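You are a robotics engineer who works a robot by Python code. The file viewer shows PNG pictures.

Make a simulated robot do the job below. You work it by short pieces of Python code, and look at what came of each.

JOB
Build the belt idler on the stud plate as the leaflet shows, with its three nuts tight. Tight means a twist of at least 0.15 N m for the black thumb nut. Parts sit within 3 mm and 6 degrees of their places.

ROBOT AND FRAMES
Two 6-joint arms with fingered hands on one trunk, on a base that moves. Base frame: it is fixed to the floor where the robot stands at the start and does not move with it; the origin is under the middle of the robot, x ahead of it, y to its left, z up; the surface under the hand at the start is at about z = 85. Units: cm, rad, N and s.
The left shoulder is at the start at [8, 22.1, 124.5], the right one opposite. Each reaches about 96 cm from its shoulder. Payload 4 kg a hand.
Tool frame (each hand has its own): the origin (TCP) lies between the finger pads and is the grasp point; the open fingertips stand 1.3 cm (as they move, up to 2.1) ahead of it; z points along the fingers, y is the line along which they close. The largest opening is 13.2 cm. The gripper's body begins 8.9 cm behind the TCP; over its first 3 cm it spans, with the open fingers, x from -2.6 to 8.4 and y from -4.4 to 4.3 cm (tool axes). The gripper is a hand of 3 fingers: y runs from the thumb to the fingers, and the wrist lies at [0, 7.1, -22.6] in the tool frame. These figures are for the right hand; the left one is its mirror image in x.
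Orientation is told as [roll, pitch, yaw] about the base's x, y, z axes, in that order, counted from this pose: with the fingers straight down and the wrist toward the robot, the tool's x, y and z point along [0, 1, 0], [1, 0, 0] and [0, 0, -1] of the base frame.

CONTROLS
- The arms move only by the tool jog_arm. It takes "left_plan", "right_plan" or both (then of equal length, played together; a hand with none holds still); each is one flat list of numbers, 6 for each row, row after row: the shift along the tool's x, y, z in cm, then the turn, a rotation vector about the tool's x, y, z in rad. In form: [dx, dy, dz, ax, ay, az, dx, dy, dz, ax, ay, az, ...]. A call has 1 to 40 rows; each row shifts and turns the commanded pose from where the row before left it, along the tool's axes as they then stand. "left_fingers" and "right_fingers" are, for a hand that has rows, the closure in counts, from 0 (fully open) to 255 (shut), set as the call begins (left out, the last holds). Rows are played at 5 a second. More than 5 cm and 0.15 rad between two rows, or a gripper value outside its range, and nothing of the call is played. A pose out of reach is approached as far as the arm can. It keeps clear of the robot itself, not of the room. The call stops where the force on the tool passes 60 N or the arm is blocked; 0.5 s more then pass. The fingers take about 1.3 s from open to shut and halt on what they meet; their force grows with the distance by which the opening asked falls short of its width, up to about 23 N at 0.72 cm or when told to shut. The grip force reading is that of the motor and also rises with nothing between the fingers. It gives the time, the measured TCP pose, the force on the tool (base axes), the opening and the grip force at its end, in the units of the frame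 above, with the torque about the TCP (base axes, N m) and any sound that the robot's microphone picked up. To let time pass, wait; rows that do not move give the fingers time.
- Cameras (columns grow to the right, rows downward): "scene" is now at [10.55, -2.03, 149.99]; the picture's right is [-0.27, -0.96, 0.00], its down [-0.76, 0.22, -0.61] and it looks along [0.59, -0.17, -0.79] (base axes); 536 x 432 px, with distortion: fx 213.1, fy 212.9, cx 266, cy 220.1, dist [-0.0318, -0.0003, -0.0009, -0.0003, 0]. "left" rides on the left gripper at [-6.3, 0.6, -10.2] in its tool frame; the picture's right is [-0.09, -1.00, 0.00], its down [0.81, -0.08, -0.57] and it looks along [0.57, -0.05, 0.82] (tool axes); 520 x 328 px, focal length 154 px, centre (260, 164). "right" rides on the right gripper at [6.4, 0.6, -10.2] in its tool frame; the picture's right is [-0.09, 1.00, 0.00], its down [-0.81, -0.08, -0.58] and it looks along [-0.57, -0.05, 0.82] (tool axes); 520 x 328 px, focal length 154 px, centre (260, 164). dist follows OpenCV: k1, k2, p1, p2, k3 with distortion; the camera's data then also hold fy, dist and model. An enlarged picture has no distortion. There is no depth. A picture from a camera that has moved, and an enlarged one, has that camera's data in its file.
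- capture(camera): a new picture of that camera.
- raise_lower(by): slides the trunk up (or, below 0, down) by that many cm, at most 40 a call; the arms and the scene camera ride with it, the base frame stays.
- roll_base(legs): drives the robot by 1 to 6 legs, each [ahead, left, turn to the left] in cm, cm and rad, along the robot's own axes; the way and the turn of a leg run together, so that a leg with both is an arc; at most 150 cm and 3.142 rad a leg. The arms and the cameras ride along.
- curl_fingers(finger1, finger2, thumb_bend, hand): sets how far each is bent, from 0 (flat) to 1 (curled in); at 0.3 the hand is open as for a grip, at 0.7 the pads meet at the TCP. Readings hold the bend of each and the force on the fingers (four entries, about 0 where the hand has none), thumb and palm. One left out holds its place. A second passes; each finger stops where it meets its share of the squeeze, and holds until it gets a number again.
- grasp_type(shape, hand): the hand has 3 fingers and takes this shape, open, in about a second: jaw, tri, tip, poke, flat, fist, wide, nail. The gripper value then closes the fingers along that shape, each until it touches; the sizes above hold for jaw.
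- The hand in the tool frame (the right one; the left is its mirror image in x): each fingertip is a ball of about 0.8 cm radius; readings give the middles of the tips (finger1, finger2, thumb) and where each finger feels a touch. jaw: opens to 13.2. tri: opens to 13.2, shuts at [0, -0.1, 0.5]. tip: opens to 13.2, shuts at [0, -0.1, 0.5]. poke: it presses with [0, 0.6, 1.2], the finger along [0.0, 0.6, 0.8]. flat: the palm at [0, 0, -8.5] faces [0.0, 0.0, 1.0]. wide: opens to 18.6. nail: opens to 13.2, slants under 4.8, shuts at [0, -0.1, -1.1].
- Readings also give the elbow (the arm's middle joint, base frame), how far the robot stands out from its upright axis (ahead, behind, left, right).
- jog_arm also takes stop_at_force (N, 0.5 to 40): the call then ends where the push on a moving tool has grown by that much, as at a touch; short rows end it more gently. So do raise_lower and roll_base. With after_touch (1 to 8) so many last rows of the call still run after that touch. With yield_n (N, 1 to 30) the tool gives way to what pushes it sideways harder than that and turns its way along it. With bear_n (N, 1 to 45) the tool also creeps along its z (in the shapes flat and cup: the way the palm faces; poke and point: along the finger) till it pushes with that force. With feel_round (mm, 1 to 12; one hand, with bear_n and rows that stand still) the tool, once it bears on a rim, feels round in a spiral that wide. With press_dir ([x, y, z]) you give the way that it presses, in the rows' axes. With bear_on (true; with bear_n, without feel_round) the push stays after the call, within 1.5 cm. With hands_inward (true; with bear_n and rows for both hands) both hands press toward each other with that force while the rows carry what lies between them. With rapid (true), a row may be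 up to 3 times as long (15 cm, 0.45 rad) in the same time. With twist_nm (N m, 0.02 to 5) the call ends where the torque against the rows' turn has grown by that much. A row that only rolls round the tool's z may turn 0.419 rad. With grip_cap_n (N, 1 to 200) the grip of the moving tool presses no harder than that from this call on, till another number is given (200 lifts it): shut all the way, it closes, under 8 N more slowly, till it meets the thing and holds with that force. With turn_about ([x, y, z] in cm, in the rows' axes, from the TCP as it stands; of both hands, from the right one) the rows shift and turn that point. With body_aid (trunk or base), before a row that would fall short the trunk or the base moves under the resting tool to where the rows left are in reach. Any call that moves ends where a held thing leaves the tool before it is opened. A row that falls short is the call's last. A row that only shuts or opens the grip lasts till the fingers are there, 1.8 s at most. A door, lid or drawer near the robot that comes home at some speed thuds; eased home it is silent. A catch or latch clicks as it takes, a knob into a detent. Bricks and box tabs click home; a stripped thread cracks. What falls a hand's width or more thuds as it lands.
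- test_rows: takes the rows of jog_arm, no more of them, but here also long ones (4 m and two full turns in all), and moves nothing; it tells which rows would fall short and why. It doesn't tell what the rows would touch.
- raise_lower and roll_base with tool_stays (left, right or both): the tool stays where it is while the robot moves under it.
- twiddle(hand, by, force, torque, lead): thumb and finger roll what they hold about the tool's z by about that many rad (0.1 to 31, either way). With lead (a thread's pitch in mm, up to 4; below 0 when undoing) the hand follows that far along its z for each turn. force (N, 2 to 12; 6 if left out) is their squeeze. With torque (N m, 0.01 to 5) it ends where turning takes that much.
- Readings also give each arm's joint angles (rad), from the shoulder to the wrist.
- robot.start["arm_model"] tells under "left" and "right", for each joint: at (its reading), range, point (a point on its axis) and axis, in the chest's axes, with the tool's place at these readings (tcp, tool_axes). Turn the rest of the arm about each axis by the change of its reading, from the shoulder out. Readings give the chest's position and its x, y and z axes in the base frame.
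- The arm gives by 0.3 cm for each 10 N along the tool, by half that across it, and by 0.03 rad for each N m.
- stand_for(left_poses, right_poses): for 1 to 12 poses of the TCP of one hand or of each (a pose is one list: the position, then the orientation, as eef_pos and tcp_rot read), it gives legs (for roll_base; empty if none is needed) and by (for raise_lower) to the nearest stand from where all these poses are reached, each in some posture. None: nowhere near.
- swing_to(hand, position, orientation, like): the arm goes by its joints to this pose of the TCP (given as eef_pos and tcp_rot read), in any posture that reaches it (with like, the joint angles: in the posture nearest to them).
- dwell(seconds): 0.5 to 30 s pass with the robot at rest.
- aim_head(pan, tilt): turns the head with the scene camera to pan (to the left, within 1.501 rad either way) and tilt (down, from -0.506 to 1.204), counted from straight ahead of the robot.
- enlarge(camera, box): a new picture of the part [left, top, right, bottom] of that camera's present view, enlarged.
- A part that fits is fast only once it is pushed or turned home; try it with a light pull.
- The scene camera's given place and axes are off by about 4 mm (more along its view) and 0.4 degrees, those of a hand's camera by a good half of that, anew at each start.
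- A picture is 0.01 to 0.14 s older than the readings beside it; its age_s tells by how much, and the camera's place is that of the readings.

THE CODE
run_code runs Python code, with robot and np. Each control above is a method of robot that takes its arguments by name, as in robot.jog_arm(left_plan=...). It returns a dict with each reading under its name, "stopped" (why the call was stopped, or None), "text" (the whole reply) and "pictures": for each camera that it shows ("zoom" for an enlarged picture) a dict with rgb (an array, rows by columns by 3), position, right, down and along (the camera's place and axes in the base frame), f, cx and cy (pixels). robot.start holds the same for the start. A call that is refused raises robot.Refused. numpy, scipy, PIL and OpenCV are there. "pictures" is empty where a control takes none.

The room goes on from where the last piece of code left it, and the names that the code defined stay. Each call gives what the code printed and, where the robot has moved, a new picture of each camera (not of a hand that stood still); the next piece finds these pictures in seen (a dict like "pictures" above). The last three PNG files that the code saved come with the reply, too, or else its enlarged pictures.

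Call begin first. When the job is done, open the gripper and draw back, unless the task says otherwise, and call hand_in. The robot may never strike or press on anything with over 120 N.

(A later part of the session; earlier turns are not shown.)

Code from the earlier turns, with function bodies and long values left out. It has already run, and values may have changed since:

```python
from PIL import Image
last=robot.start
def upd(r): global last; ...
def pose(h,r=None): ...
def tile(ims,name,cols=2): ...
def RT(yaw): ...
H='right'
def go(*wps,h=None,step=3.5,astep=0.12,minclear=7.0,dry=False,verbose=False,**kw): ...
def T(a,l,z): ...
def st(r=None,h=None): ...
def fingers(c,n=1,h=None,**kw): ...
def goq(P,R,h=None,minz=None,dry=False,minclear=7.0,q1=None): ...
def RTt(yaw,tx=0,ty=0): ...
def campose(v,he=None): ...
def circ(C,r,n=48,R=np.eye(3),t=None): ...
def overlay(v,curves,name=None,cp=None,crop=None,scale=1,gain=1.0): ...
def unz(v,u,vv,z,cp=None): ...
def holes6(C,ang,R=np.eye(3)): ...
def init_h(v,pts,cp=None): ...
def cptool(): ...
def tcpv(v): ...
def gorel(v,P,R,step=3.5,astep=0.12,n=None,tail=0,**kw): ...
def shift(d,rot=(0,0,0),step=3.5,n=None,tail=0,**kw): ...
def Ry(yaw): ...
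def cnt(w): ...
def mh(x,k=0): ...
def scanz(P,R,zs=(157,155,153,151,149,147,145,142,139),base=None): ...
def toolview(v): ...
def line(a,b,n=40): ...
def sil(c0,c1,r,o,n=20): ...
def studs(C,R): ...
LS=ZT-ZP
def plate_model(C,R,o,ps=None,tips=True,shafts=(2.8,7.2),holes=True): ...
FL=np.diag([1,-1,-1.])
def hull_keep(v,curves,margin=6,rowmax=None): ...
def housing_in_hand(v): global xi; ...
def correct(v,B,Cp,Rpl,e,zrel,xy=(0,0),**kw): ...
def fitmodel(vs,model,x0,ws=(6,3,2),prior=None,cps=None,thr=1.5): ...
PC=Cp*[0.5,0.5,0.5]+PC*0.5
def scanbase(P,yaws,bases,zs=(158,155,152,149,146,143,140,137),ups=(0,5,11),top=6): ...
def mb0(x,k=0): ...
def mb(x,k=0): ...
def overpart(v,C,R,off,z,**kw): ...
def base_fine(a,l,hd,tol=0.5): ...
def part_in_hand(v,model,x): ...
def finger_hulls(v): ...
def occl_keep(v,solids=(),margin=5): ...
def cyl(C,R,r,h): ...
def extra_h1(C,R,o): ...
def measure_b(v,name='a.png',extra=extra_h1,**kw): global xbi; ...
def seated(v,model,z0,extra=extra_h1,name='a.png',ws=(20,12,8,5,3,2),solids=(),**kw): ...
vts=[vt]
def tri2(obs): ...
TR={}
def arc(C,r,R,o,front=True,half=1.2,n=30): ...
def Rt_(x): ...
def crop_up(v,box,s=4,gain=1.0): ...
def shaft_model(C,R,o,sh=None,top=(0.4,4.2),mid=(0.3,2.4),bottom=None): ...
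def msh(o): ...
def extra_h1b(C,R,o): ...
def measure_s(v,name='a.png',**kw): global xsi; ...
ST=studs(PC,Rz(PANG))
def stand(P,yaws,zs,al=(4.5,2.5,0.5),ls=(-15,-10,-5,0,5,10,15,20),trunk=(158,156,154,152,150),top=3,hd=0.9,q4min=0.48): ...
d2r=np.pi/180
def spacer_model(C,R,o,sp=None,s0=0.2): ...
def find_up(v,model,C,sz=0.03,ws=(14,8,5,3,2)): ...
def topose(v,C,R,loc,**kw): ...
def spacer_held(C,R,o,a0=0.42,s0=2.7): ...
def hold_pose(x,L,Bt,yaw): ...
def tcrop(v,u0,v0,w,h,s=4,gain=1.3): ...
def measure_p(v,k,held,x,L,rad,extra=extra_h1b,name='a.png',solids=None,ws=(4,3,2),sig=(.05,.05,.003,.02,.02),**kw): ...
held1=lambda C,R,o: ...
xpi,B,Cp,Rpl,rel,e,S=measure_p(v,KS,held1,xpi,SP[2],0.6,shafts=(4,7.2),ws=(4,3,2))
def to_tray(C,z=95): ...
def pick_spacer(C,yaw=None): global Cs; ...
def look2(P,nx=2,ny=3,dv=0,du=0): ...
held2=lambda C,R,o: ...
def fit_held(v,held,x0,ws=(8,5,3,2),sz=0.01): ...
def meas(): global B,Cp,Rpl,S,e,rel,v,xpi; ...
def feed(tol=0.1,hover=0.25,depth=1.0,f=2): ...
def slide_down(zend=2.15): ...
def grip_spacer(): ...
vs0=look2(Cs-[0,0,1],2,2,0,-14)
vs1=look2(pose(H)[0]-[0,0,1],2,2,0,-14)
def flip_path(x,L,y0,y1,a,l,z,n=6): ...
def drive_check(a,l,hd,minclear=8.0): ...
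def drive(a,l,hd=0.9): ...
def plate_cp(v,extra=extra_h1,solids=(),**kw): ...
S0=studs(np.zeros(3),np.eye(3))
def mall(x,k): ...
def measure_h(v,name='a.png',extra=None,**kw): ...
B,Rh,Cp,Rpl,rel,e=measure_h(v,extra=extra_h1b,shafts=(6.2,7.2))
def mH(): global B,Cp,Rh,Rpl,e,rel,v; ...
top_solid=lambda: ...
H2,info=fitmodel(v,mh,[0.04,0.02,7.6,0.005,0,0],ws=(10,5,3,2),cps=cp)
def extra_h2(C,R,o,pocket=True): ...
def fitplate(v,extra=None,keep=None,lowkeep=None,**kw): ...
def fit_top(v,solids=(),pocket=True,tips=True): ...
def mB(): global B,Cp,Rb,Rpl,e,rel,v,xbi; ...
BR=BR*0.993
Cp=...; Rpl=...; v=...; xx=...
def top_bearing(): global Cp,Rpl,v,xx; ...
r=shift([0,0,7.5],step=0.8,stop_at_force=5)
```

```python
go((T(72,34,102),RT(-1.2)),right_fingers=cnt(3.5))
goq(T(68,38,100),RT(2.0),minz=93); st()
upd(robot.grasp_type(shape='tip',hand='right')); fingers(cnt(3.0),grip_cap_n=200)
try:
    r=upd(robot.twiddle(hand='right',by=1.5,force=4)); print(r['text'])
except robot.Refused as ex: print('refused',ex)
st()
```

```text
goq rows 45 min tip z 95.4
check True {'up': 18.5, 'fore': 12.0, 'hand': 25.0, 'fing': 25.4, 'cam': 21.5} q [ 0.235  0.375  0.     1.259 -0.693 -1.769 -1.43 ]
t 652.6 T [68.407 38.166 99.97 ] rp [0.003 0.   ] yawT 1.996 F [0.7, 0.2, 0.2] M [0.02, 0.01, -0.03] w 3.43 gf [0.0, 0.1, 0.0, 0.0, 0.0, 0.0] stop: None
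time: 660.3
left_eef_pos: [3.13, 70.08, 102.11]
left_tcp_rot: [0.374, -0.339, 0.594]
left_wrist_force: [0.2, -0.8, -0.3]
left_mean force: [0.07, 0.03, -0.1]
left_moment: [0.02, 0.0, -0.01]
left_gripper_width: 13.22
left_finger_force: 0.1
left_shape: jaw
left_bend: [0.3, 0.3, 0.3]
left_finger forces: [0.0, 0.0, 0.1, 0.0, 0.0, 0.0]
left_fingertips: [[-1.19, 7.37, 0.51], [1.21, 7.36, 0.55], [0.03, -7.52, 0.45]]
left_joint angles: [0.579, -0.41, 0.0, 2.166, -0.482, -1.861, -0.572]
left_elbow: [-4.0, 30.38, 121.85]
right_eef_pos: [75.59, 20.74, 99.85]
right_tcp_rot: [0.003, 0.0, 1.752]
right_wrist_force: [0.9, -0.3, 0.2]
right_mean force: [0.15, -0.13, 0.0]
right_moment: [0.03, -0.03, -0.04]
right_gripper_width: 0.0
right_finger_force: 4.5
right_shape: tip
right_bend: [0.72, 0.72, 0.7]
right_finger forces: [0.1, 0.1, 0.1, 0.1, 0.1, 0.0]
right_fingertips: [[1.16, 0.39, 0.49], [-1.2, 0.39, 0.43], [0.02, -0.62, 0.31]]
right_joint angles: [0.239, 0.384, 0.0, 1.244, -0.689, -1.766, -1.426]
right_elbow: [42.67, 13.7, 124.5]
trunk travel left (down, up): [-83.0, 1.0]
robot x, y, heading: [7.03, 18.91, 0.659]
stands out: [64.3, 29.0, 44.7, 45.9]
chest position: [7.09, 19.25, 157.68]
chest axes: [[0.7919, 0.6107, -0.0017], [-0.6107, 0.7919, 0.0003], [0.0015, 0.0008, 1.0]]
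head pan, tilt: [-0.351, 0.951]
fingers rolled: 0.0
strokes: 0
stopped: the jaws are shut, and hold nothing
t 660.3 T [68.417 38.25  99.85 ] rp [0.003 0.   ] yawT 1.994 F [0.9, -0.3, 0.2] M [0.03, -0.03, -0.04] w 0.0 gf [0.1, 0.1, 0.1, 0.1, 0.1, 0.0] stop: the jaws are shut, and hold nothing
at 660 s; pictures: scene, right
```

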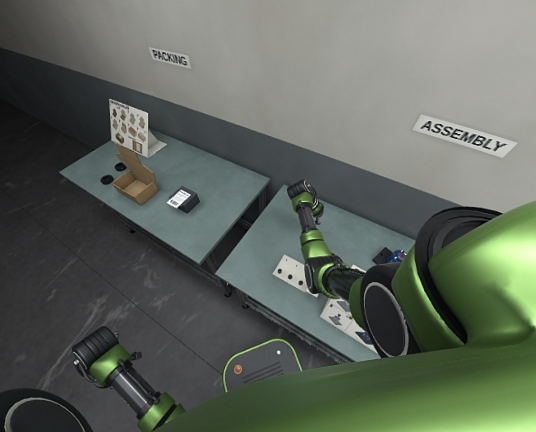

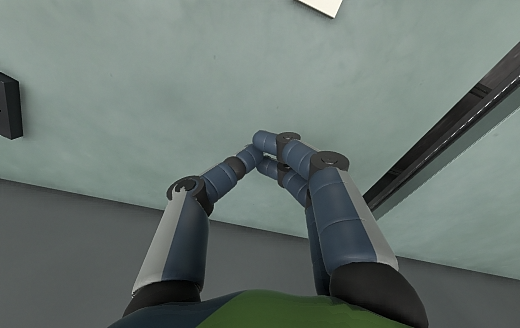

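```python
fingers(cnt(3.6)); YN=150*d2r
go((T(55,41,97),RT(YN)),([TR['n1'][0],TR['n1'][1],93],RT(YN)),verbose=True); st()
v=look2(TR['n1']-[0,0,1],2,2,0,-14)
NU=np.array([1.0,0.33,1.2])
def nut_model(C,R,o,nu=None,low=True):
    ro,ri,L=NU if nu is None else nu; Z=R[:,2]; C=np.asarray(C)
    return [(circ(C,ro,72,R),True),(circ(C,ri,32,R),True)]+([arc(C-Z*L,ro,R,o,True,1.2)] if low else [])
vv=[vts[0],vts[1],vts[2],v]; oo=[campose(a)[0] for a in vv]
x0=np.r_[TR['n1']+[0.03,-0.03,0.1],NU,np.zeros(12)]
x,info=fitmodel(vv,lambda x,k:nut_model(x[:3]+x[6+3*k:9+3*k],np.eye(3),oo[k],x[3:6]),x0,ws=(10,6,4,2),prior=(x0,np.r_[np.ones(6),np.ones(12)*0.02])); print(x,info)
NU=x[3:6].copy(); ZN=x[2]; Cn_=x[:3]+x[15:18]
tile([overlay(a,nut_model(x[:3]+x[6+3*k:9+3*k],np.eye(3),oo[k]),crop=25,scale=2.5,gain=1.6) for k,a in enumerate(vv)],'a.png',4)
# a low side view of the nuts, for the collar
vside=look2(TR['n3']-[0,0,1],1,1); Image.fromarray(overlay(vside,[circ(TR['n3']+[0,0,0.1],1.0,30)],gain=1.6,scale=2)).save('b.png')
```

```text
check True {'up': 22.7, 'fore': 19.3, 'hand': 25.0, 'fing': 24.7, 'cam': 19.7} q [-0.204 -0.072  0.     1.623 -0.697 -1.592 -1.516]
t 663.7 T [46.372 40.349 93.13 ] rp [ 0.002 -0.002] yawT 2.622 F [-0.5, -0.6, 0.0] M [0.03, -0.01, -0.01] w 3.52 gf [0.0, 0.0, 0.0, 0.0, 0.0, 0.1] stop: None
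[54.899 28.299 87.884  0.991  0.327  1.197 -0.025 -0.007  0.016  0.027  0.022 -0.008 -0.025  0.009  0.011  0.023 -0.025 -0.019] {'med': 0.22, 'inl': 0.94, 'n': 531}
at 665 s; pictures: scene, right, a.png, b.png
```

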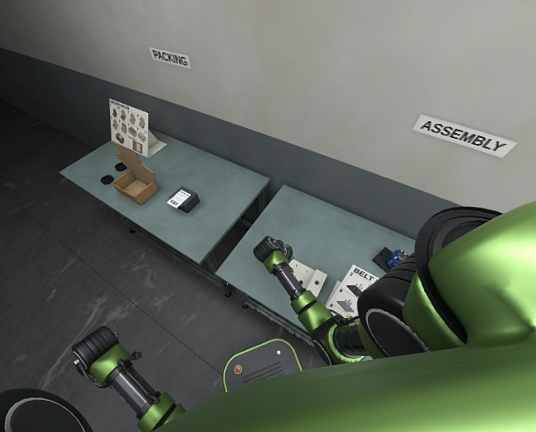

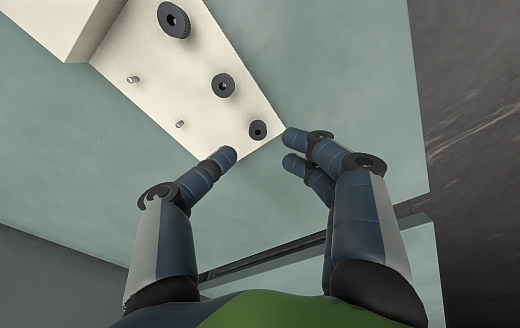

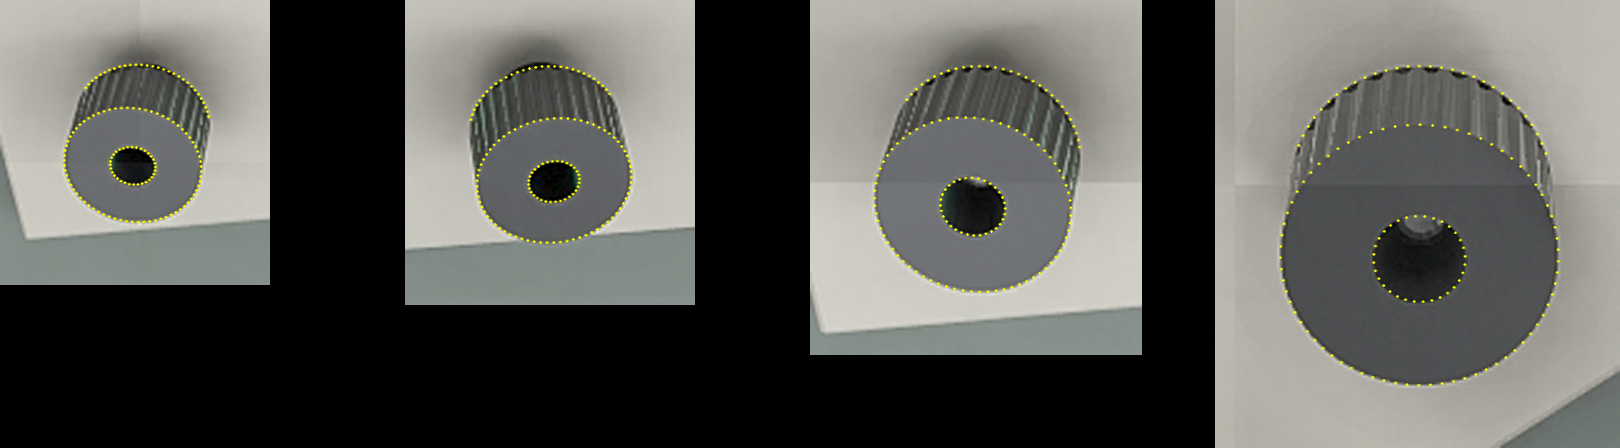

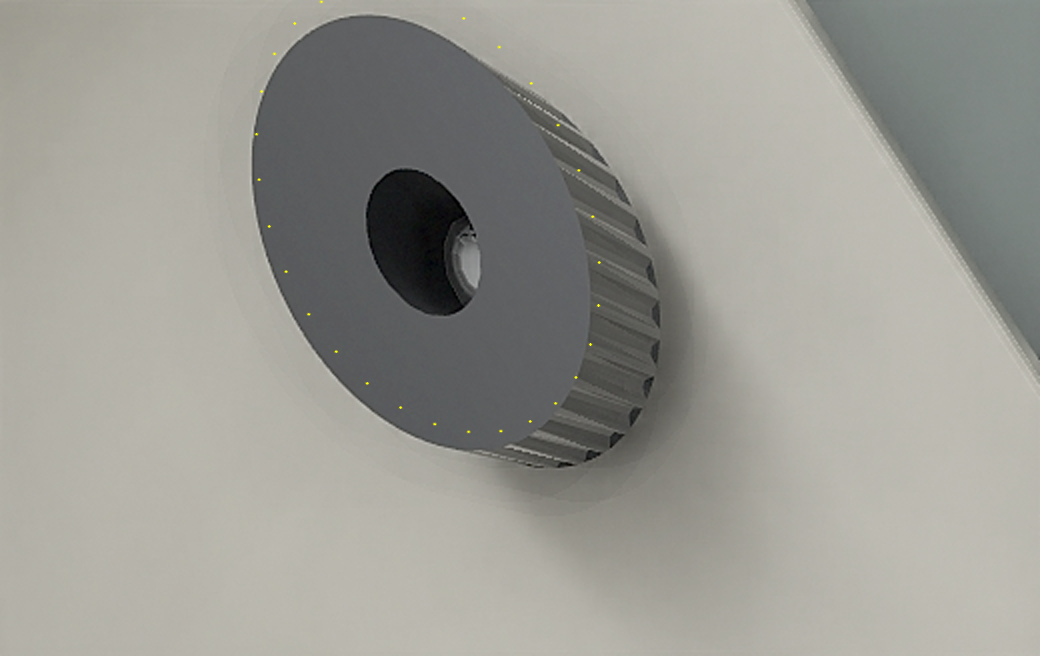

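```python
def pick_pos(C,model,RG,loc,zhover=1.5,tol=(0.06,0.12,0.12),nx=2):
    Cs=np.array(C,float)
    v=look2(Cs-[0,0,0.5],nx,2,0,-14); Cs=find_up(v,model,Cs)
    topose(v,Cs,RG,np.array(loc)+[0,0,zhover],step=0.8)
    v=look2(Cs-[0,0,0.5],nx,2,0,-14); Cs=find_up(v,model,Cs)
    topose(v,Cs,RG,loc,step=0.3,stop_at_force=3)
    for k in range(4):
        v=look2(Cs-[0,0,0.5],nx,2,0,-14); Cs=find_up(v,model,Cs); p,R=tcpv(v); d=R.T@(Cs-p)-loc
        if (np.abs(d)<tol).all() or k==3: break
        upd(robot.jog_arm(right_plan=[float(x) for x in d*0.8]+[0]*9))
    return v,Cs,d+loc
v,Cn_,loc=pick_pos(Cn_,nut_model,RT(YN),(0.05,0.25,0.05)); st()
try:
    r=upd(robot.twiddle(hand='right',by=0.5,force=4)); print(r['text'][r['text'].find('right_eef_pos'):])
except robot.Refused as ex: print('refused',ex)
st()
```

```text
found [46.548 40.614 87.855] {'med': 0.24, 'inl': 0.98, 'n': 134} in tool [-0.247 -0.202  5.33 ]
found [46.647 40.614 87.766] {'med': 0.26, 'inl': 0.98, 'n': 131} in tool [0.335 0.356 1.37 ]
found [46.518 40.594 87.755] {'med': 0.25, 'inl': 0.98, 'n': 120} in tool [-0.186  0.194  0.128]
found [46.601 40.552 87.735] {'med': 0.23, 'inl': 0.98, 'n': 127} in tool [0.082 0.246 0.026]
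t 670.4 T [46.748 40.452 87.9  ] rp [-0.002  0.004] yawT 2.612 F [0.4, -0.2, -0.2] M [0.0, 0.02, 0.0] w 3.52 gf [0.1, 0.1, 0.2, 0.1, 0.0, 0.0] stop: None
right_eef_pos: [55.06, 28.07, 87.87]
right_tcp_rot: [-0.002, 0.004, 1.874]
right_wrist_force: [0.6, -0.1, 0.4]
right_mean force: [-0.42, -0.66, -0.01]
right_moment: [0.01, -0.01, 0.03]
right_gripper_width: 1.97
right_finger_force: 0.0
right_shape: tip
right_bend: [0.64, 0.65, 0.63]
right_finger forces: [0.0, 0.0, 0.1, 0.0, 0.0, 0.0]
right_fingertips: [[1.2, 1.7, 0.48], [-1.15, 1.74, 0.55], [-0.01, -1.95, 0.39]]
right_joint angles: [-0.169, 0.049, 0.0, 1.337, -0.604, -1.745, -1.044]
right_elbow: [30.43, 10.58, 120.64]
trunk travel left (down, up): [-83.0, 1.0]
robot x, y, heading: [7.03, 18.91, 0.659]
stands out: [51.6, 29.0, 44.7, 30.3]
chest position: [6.98, 19.24, 157.74]
chest axes: [[0.7919, 0.6107, -0.0013], [-0.6107, 0.7919, -0.0002], [0.0009, 0.0009, 1.0]]
head pan, tilt: [-0.351, 0.951]
fingers rolled: 0.506
strokes: 1
t 676.7 T [46.729 40.447 87.87 ] rp [-0.002  0.004] yawT 2.116 F [0.6, -0.1, 0.4] M [0.01, -0.01, 0.03] w 1.97 gf [0.0, 0.0, 0.1, 0.0, 0.0, 0.0] stop: None
at 677 s; pictures: scene, right, 1296_zoom.png, 1297_zoom.png, 1298_zoom.png
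```

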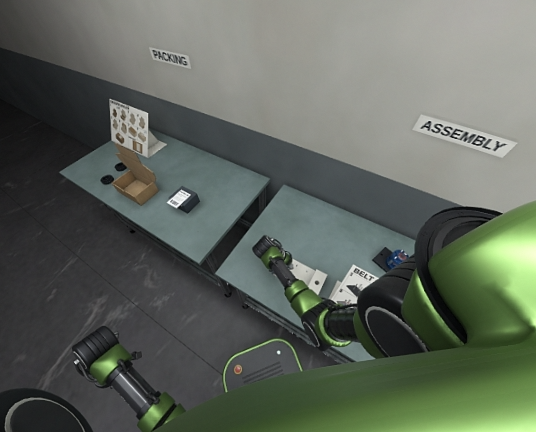

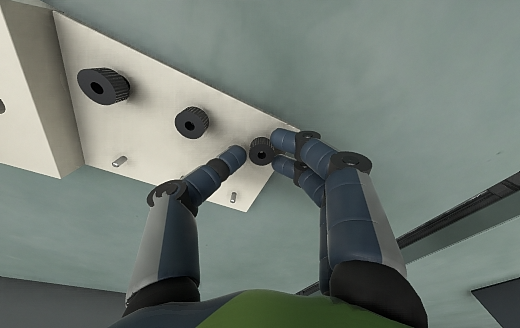

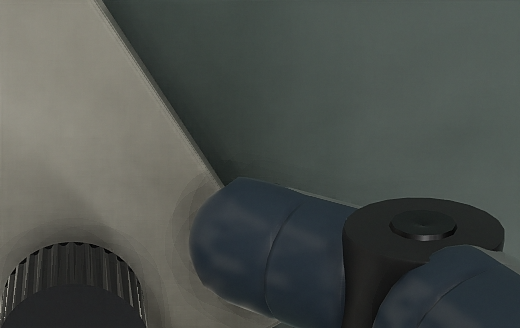

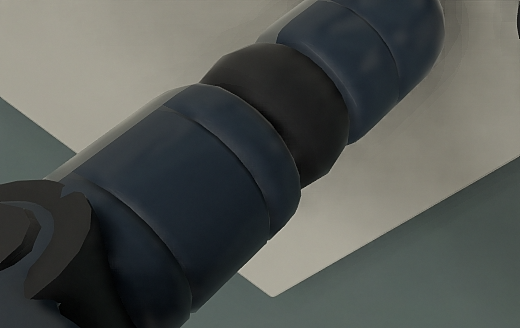

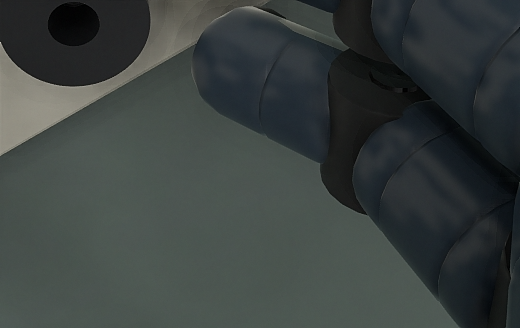

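```python
shift([0,0,2.5],step=0.8); upd(robot.grasp_type(shape='jaw',hand='right')); fingers(cnt(3.4))
TILT=-0.06
def pick_nut(C):
    global xni,vs0,vs1
    v,Cs,loc=pick_pos([C[0],C[1],ZN-0.08],nut_model,RTt(YN,TILT),(0.05,0.28,0.05))
    r=fingers(255,grip_cap_n=5)
    for k in range(4):
        r=upd(robot.dwell(seconds=1.0)); ff=r['right_finger forces']
        if min(ff[0],ff[1],ff[4])>1.8: break
    print(r['right_gripper_width'],ff,r['right_fingertips'],r.get('right_touch'))
    vs0=look2(Cs-[0,0,.5],2,2,0,-20); xni,o1=fit_held(vs0,nut_held,[loc[0],-loc[1],-loc[2],-TILT,0],ws=(14,8,5,3,2),sz=0.05)
    r=shift([0,0,3.0],step=0.2,stop_at_force=3); st()
    vs1=look2(pose(H)[0]-[0,0,.5],2,2,0,-20); xni,o2=fit_held(vs1,nut_held,xni,ws=(5,3,2),sz=0.05); tile([o1,o2],'b.png')
def nut_held(C,R,o):
    ro,ri,L=NU; Z=R[:,2]; C=np.asarray(C); d=R.T@(o-(C-Z*L)); a=np.arctan2(d[1],d[0])
    return [(circ(C,ro,72,R),True),(circ(C,ri,32,R),True),(circ(C-Z*L,ro,R=R,t=a+np.linspace(-0.1,1.2,30)),False)]
pick_nut(Cn_)
print('s2'); o_=stand(ST[1],np.radians([30,60,90]),(96.2,98.5),ls=(10,15,20,25,30,35))
print('s1'); o_=stand(ST[0],np.radians([50,80,110]),(96.2,98.5),ls=(0,5,10,15,20,25))
print('s3'); o_=stand(ST[2],np.radians([-10,-40,-70]),(96.2,98.5),ls=(-15,-20,-25,-30,-35,-40),trunk=(158,156,154,152,150,148,146,144))
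```

```text
found [46.58  40.602 87.807] {'med': 0.23, 'inl': 0.99, 'n': 134} in tool [0.227 0.318 2.509]
found [46.594 40.661 87.841] {'med': 0.25, 'inl': 0.97, 'n': 125} in tool [0.033 0.202 1.534]
found [46.637 40.526 87.756] {'med': 0.25, 'inl': 0.94, 'n': 126} in tool [0.028 0.21  0.036]
1.04 [2.3, 3.0, 0.1, 0.0, 5.1, 0.0] [[1.19, 1.29, 0.51], [-1.21, 1.35, 0.61], [0.0, -1.52, 0.43]] [[0.62, 0.77, 0.45], [-0.7, 0.92, 0.49], [-0.06, -0.74, 0.51]]
held [ 0.015 -0.245 -0.025  0.062 -0.001] {'med': 0.25, 'inl': 0.94, 'n': 132}
t 692.1 T [46.707 40.493 90.71 ] rp [ 0.004 -0.061] yawT 2.618 F [0.7, -0.3, 0.3] M [0.0, 0.0, 0.0] w 1.03 gf [2.3, 3.4, 0.1, 0.1, 5.3, 0.1] stop: None
held [ 0.006 -0.254 -0.052  0.071  0.007] {'med': 0.25, 'inl': 0.94, 'n': 131}
s2
(9.4, 2.5, 20, 158, array([ 1.098,  0.726,  0.   ,  0.544, -0.453, -1.807, -0.706]), 1.91)
(9.0, 4.5, 25, 158, array([ 1.189,  0.677,  0.   ,  0.635, -0.502, -1.805, -0.805]), 1.89)
(8.4, 2.5, 25, 156, array([ 1.179,  0.752,  0.   ,  0.557, -0.497, -1.807, -0.796]), 1.9)
s1
(9.8, 4.5, 10, 158, array([ 0.927,  0.754,  0.   ,  0.489, -0.534, -1.704, -0.845]), 1.81)
(8.9, 4.5, 0, 156, array([ 0.76 ,  0.734,  0.   ,  0.59 , -0.465, -1.852, -0.741]), 1.95)
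(8.8, 4.5, 20, 156, array([ 1.092,  0.772,  0.   ,  0.519, -0.601, -1.66 , -1.005]), 1.75)
s3
at 693 s; pictures: scene, right, b.png
```

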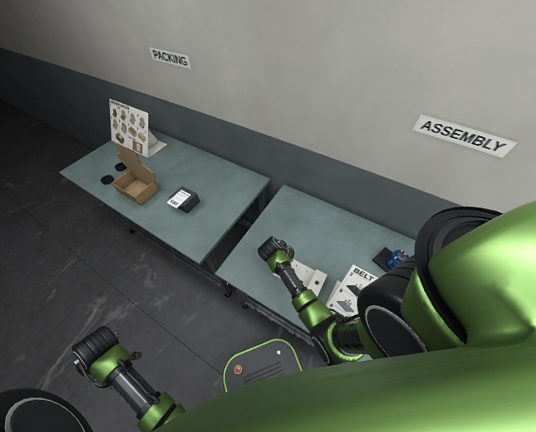

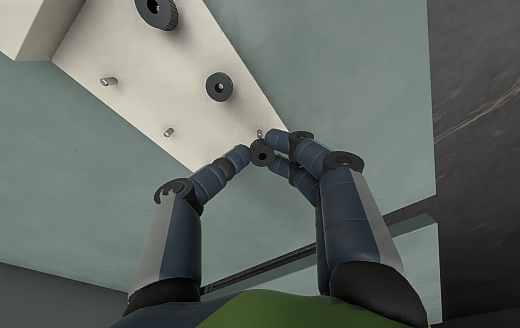

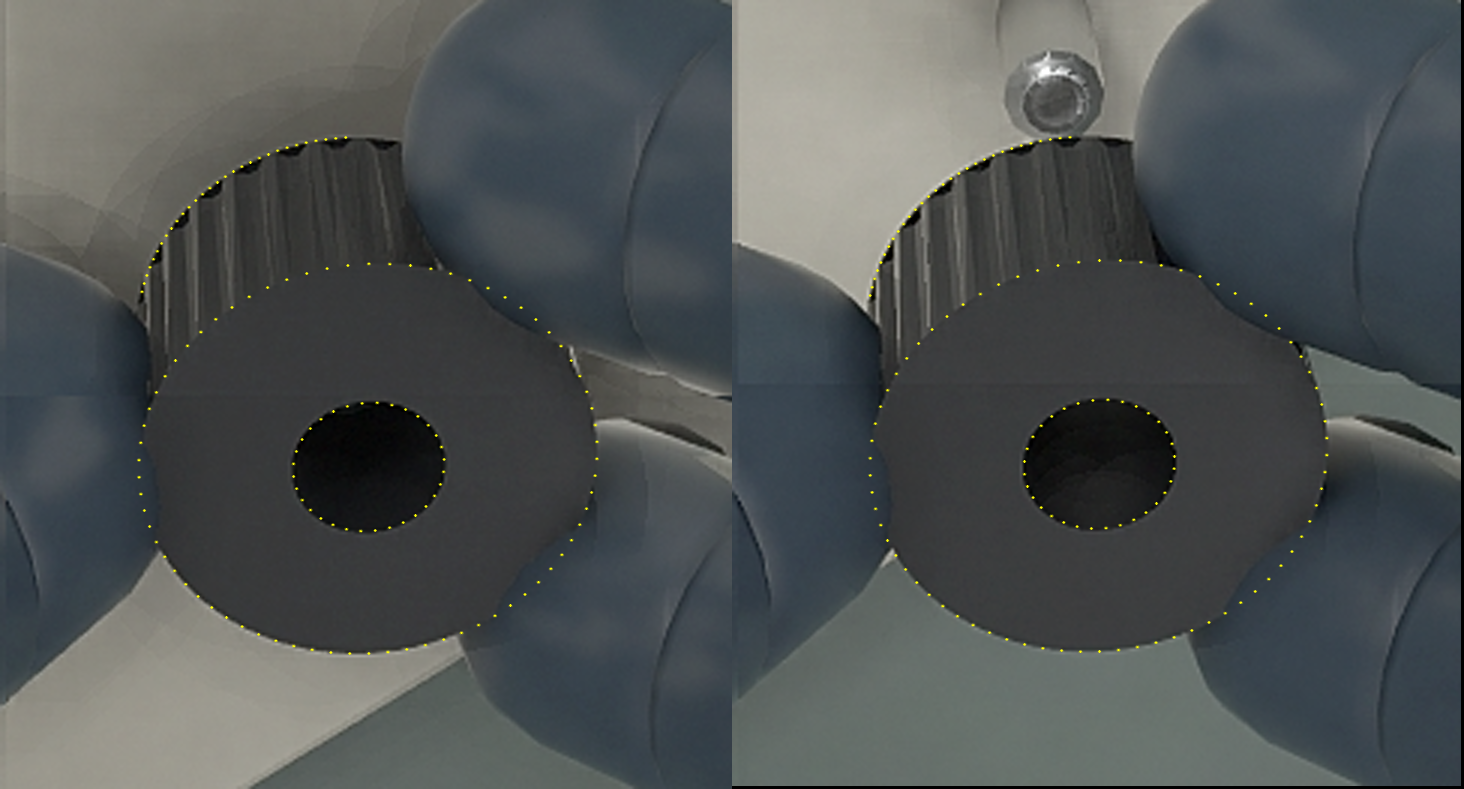

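```python
KS=1; YS=85*d2r; NL=1.97
shift([0,0,4],step=1)
P0,R0h=hold_pose(xni,NL,T(52,40,95),2.3); P1,R1=hold_pose(xni,NL,T(70,32,99),1.9); P2,R2=hold_pose(xni,NL,ST[KS]+T(0,4,LS+3.2),YS); P2b,R2b=hold_pose(xni,NL,ST[KS]+[0,0,LS+3.0],YS); P3,R3=hold_pose(xni,NL,ST[KS]+[0,0,LS+1.0],YS)
go((P0,R0h),(P1,R1),(P2,R2),(P2b,R2b),step=2.0,verbose=True); go((P3,R3),step=0.5,stop_at_force=2.5); st()
NUTS={}
def nut_solids(skip=None): return [cyl(ST[k]+[0,0,9.75],np.eye(3),1.1,2.1) for k in NUTS if k!=skip]
def extra_top(C,R,o): return extra_h2(C,R,o,False)+[(circ(C+R@[0.028,0.037,8.48],r_,60,R),True) for r_ in BR[:2]]
def fit_top2(v,solids=()):
    return fitplate(v,keep=occl_keep(v,list(solids)+[cyl(PC+[0,0,11.5],np.eye(3),0.85,3.0)]),lowkeep=occl_keep(v,[cyl(PC+[0,0,7.7],np.eye(3),3.85,7.7)]),extra=extra_top,shafts=None)
def mN(ws=(5,3,2),name='a.png',quiet=False):
    global v,xni,B,Cp,Rpl,rel,e,S
    v=look2(pose(H)[0],2,3,-22,-20); cp=toolview(v)
    xni,info=fitmodel(v,lambda x,k_:nut_held(x[:3],Rt_(x[3:5]),cp[0]),xni,ws=ws,cps=cp,thr=0.6,prior=(np.array(xni),np.array([.2,.2,.1,.05,.05])))
    p,R=tcpv(v); C=p+R@FL@xni[:3]; Rb=R@FL@Rt_(xni[3:5])
    Cp,Rpl,mod,xx,info2=fit_top2(v,[cyl(C,Rb,1.05,NL)]+nut_solids(KS))
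    S=S0[KS]; B=C-NL*Rb[:,2]; rel=Rpl.T@(B-Cp)-S; z=Rpl.T@Rb[:,2]; e=np.array([-z[1],z[0],0])
    if not quiet: print('hand',xni,info,'plate',xx,info2)
    print('nut foot from stud axis',rel,'tilt',e)
    if name: overlay(v,mod+nut_held(C,Rb,campose(v)[0]),name,gain=1.5)
mN()
r=correct(v,B,Cp,Rpl,e*0.7,LS+0.3,xy=S[:2],step=0.2,stop_at_force=2); mN()
for k in range(3):
    if np.hypot(*rel[:2])<0.07: break
    r=correct(v,B,Cp,Rpl,e*0,LS+0.2,xy=S[:2]+rel[:2]*0.15,n=3,tail=1); mN()
```

```text
check True {'up': 17.5, 'fore': 10.1, 'hand': 19.1, 'fing': 19.1, 'cam': 12.7} q [ 1.091  0.446  0.     1.184 -0.624 -1.562 -1.694]
t 702.6 T [76.639 -3.197 98.94 ] rp [ 0.003 -0.073] yawT 1.485 F [0.3, -0.5, 0.4] M [0.02, -0.04, -0.01] w 0.89 gf [2.6, 3.2, 0.0, 0.0, 4.8, 0.0] stop: None
hand [-0.03  -0.19  -0.066  0.019 -0.02 ] {'med': 0.27, 'inl': 0.91, 'n': 129} plate [ 0.082 -0.042  0.066  0.    -0.001  0.001] {'med': 0.27, 'inl': 0.84, 'n': 264}
nut foot from stud axis [ 0.044  0.064 10.079] tilt [-0.038  0.044  0.   ]
hand [-0.024 -0.199 -0.062  0.019 -0.016] {'med': 0.25, 'inl': 0.95, 'n': 129} plate [-0.05   0.004  0.085  0.001 -0.001 -0.   ] {'med': 0.32, 'inl': 0.84, 'n': 254}
nut foot from stud axis [ 0.026 -0.054  9.467] tilt [-0.016  0.02   0.   ]
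at 705 s; pictures: scene, right, a.png
```

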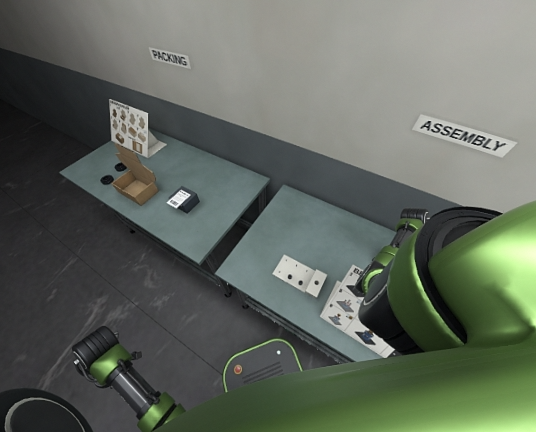

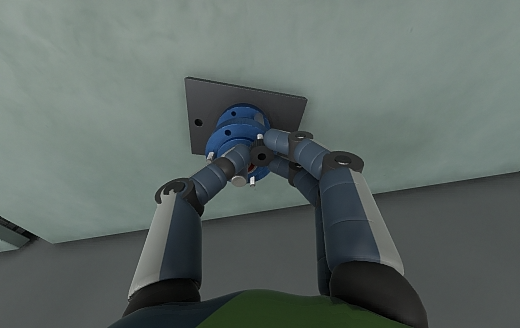

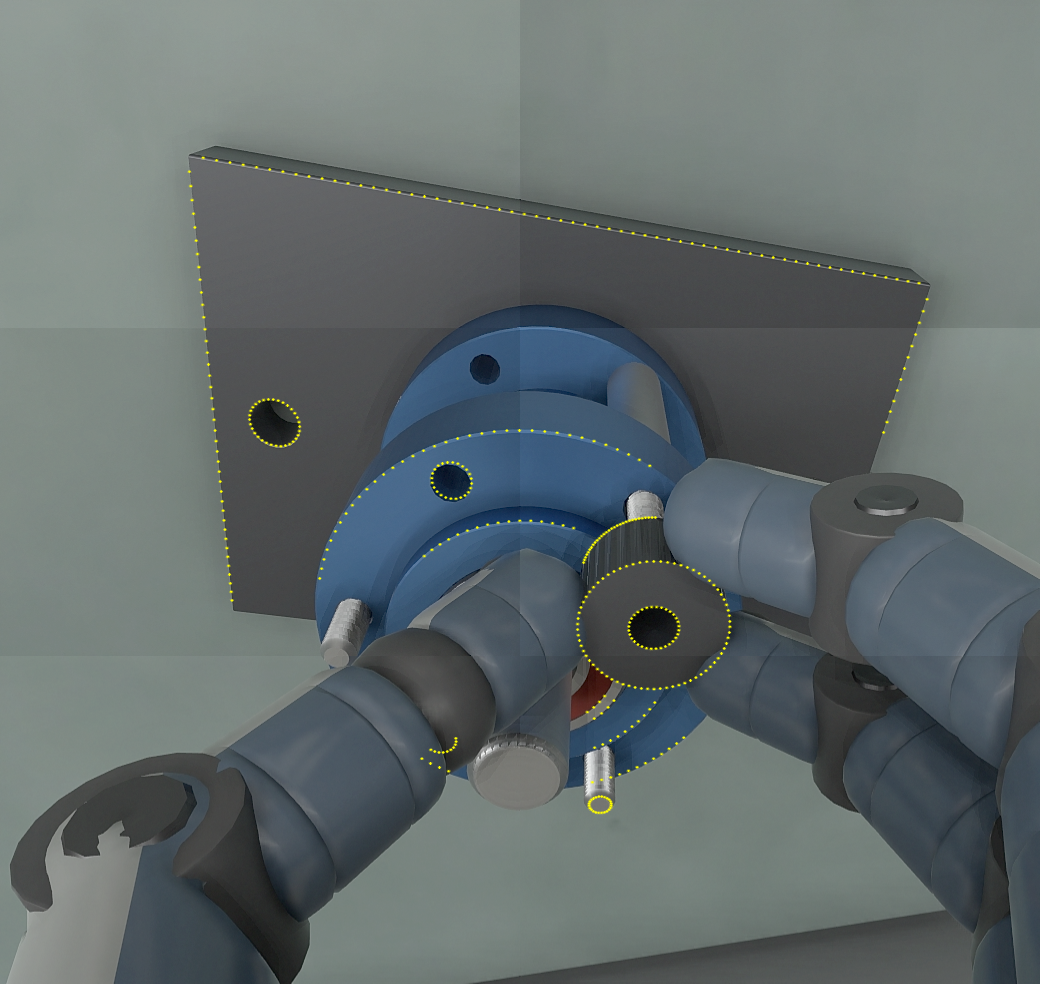

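```python
r=correct(v,B,Cp,Rpl,e*0.8,LS+0.15,xy=S[:2]+rel[:2]*0.2,step=0.1,tail=1); mN()
for k in range(3):
    if np.hypot(*rel[:2])<0.08: break
    r=correct(v,B,Cp,Rpl,e*0,LS+0.15,xy=S[:2]+rel[:2]*0.15,n=3,tail=1); mN()
if np.hypot(*rel[:2])<0.1:
    r=correct(v,B,Cp,Rpl,e*0,LS-1.2,xy=S[:2]+rel[:2]*0.3,step=0.06,stop_at_force=2.0); st(); print(r['text'][-250:]); mN(); st()
```

```text
hand [-0.015 -0.226 -0.069  0.037  0.   ] {'med': 0.25, 'inl': 0.93, 'n': 130} plate [-0.153 -0.021  0.121  0.    -0.001 -0.   ] {'med': 0.44, 'inl': 0.8, 'n': 273}
nut foot from stud axis [ 0.07  -0.015  9.269] tilt [ 0.022 -0.012  0.   ]
STOPPED stopped in row 21 (right hand): the force on the tool changed by as much as was asked; the commanded pose now lies on the row's line, as far along as the tool got
t 711.5 T [76.524 -2.937 96.9  ] rp [-0.019 -0.021] yawT 1.485 F [1.4, 0.2, -0.6] M [0.03, 0.0, -0.03] w 0.97 gf [2.5, 3.8, 0.1, 0.0, 5.4, 0.1] stop: stopped in row 21 (right hand): the force on the tool changed by as much as was asked; the commanded pose now lies on the row's line, as far along as the tool got
11], [-0.6106, 0.7919, 0.0014], [0.0017, -0.0004, 1.0]]
head pan, tilt: [-0.351, 0.951]
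stopped in row 21 (right hand): the force on the tool changed by as much as was asked; the commanded pose now lies on the row's line, as far along as the tool got
hand [-0.039 -0.186 -0.066  0.025 -0.01 ] {'med': 0.25, 'inl': 0.9, 'n': 131} plate [ 0.064 -0.031  0.111  0.001 -0.001  0.001] {'med': 0.44, 'inl': 0.79, 'n': 276}
nut foot from stud axis [0.009 0.037 8.063] tilt [ 0.008 -0.003  0.   ]
t 712.1 T [76.519 -2.918 96.91 ] rp [-0.019 -0.021] yawT 1.485 F [0.9, -0.6, -1.8] M [-0.02, 0.0, -0.04] w 0.97 gf [2.4, 3.6, 0.0, 0.0, 5.6, 0.1] stop: None
at 712 s; pictures: scene, right, a.png
```

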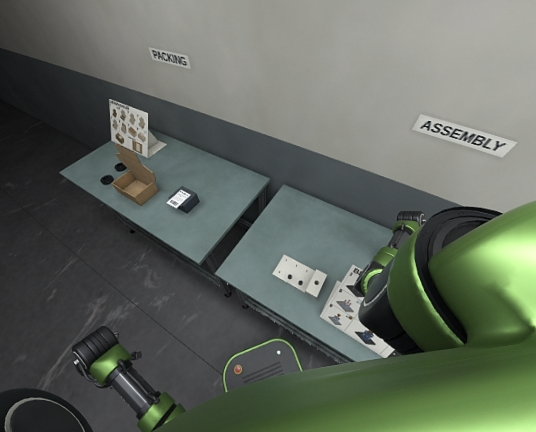

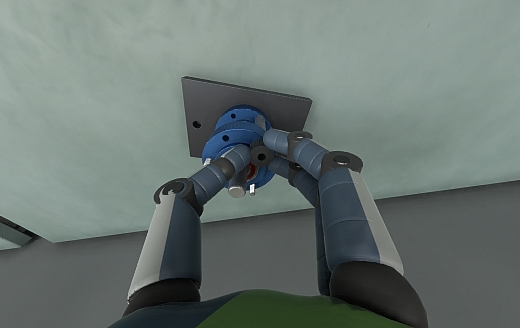

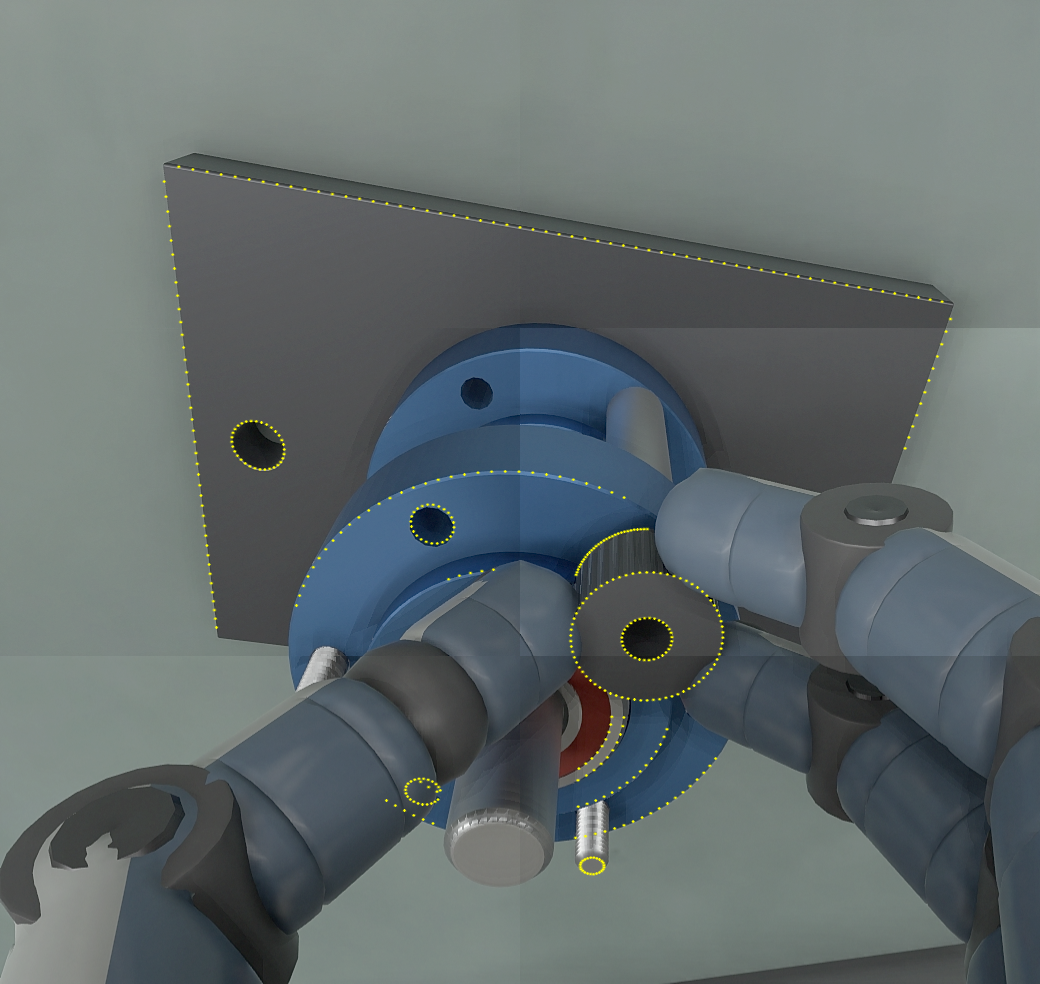

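```python
import inspect
mN(); st()
```

```text
hand [-0.037 -0.176 -0.078  0.025 -0.012] {'med': 0.23, 'inl': 0.95, 'n': 127} plate [ 0.07  -0.029  0.1    0.001 -0.001  0.001] {'med': 0.46, 'inl': 0.79, 'n': 278}
nut foot from stud axis [0.011 0.035 8.063] tilt [ 0.007 -0.002  0.   ]
t 712.6 T [76.529 -2.915 96.92 ] rp [-0.019 -0.021] yawT 1.485 F [0.1, -1.5, -2.4] M [0.04, 0.01, -0.04] w 0.97 gf [2.4, 3.5, 0.1, 0.1, 5.8, 0.1] stop: None
at 713 s; pictures: scene, a.png
```

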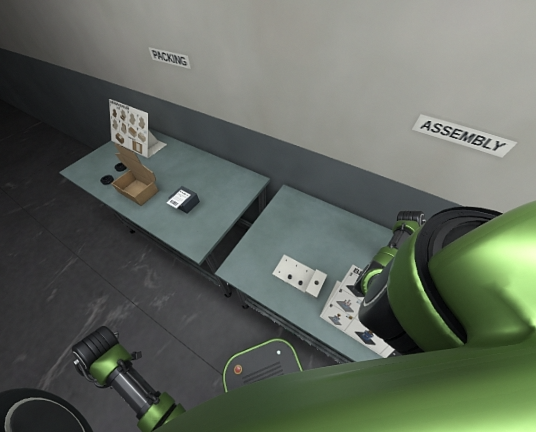

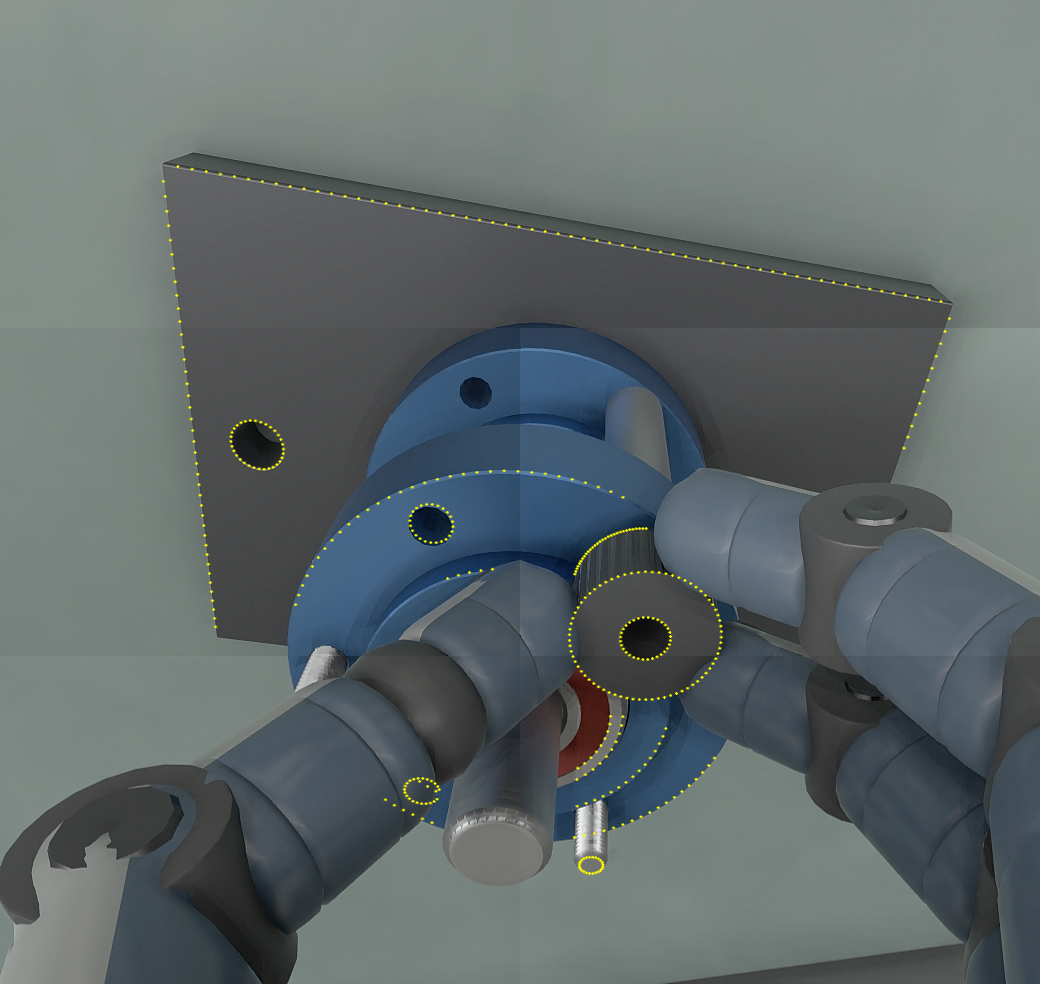

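```python
def meanF(s=2.0):
    r=upd(robot.dwell(seconds=s)); return np.array(r['right_mean force']),np.array(r['right_moment'])
print(meanF(3)); print(last['text'])
z0=pose(H)[0][2]
for k in range(3):
    r=shift([0,0,-0.08],n=1,tail=3)
    print(round(pose(H)[0][2]-z0,3),r['right_mean force'],r['right_moment'],r['right_finger forces'],r['right_touch'])
    if r['right_mean force'][2]>2.5: break
mN()
```

```text
(array([-0.1 , -1.27, -1.46]), array([-0.03, -0.02, -0.03]))
time: 715.6
left_eef_pos: [3.11, 70.01, 102.16]
left_tcp_rot: [0.374, -0.34, 0.59]
left_wrist_force: [-0.1, 0.9, -1.0]
left_mean force: [0.04, 0.06, 0.08]
left_moment: [-0.04, 0.03, -0.01]
left_gripper_width: 13.22
left_finger_force: 0.0
left_shape: jaw
left_bend: [0.3, 0.3, 0.3]
left_finger forces: [0.1, 0.1, 0.0, 0.0, 0.0, 0.1]
left_fingertips: [[-1.19, 7.37, 0.51], [1.21, 7.36, 0.55], [0.03, -7.52, 0.45]]
left_joint angles: [0.579, -0.408, 0.0, 2.162, -0.482, -1.862, -0.572]
left_elbow: [-4.0, 30.74, 121.86]
right_eef_pos: [73.6, -21.17, 96.92]
right_tcp_rot: [-0.019, -0.021, 1.243]
right_wrist_force: [-0.1, -1.3, -1.5]
right_mean force: [-0.1, -1.27, -1.46]
right_moment: [-0.03, -0.02, -0.03]
right_gripper_width: 0.97
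right_finger_force: 4.9
right_shape: jaw
right_bend: [0.68, 0.67, 0.67]
right_finger forces: [2.5, 3.4, 0.0, 0.0, 5.6, 0.1]
right_fingertips: [[1.2, 1.31, 0.46], [-1.18, 1.29, 0.68], [-0.04, -1.5, 0.37]]
right_touch: [[0.71, 0.78, 0.44], [-0.74, 0.82, 0.52], [-0.2, -0.83, 0.36]]
right_joint angles: [1.07, 0.426, 0.0, 1.098, -0.677, -1.464, -1.595]
right_elbow: [43.98, -0.93, 125.04]
trunk travel left (down, up): [-83.0, 1.0]
robot x, y, heading: [7.03, 18.91, 0.659]
stands out: [40.2, 29.0, 44.6, 76.9]
chest position: [7.23, 19.04, 157.66]
chest axes: [[0.7919, 0.6107, -0.001], [-0.6107, 0.7919, 0.0015], [0.0017, -0.0006, 1.0]]
head pan, tilt: [-0.351, 0.951]
-0.02 [1.21, -0.85, -0.38] [0.0, -0.03, 0.03] [2.2, 4.2, 0.0, 0.0, 5.3, 0.0] [[0.64, 0.82, 0.5], [-0.78, 0.91, 0.44], [-0.15, -0.84, 0.4]]
-0.03 [1.9, -0.73, -0.06] [0.01, 0.0, 0.01] [2.1, 4.5, 0.0, 0.1, 5.0, 0.1] [[0.75, 0.78, 0.5], [-0.76, 0.91, 0.52], [-0.04, -0.8, 0.42]]
-0.07 [2.26, -0.88, 1.5] [0.0, 0.0, -0.07] [2.0, 5.0, 0.0, 0.0, 4.9, 0.1] [[0.73, 0.79, 0.54], [-0.84, 0.9, 0.39], [-0.05, -0.78, 0.37]]
hand [-0.062 -0.193 -0.004  0.023 -0.013] {'med': 0.25, 'inl': 0.93, 'n': 132} plate [-0.038  0.069 -0.013  0.001 -0.001 -0.   ] {'med': 0.46, 'inl': 0.79, 'n': 272}
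nut foot from stud axis [0.012 0.025 8.074] tilt [0.007 0.    0.   ]
at 719 s; pictures: scene, a.png
```

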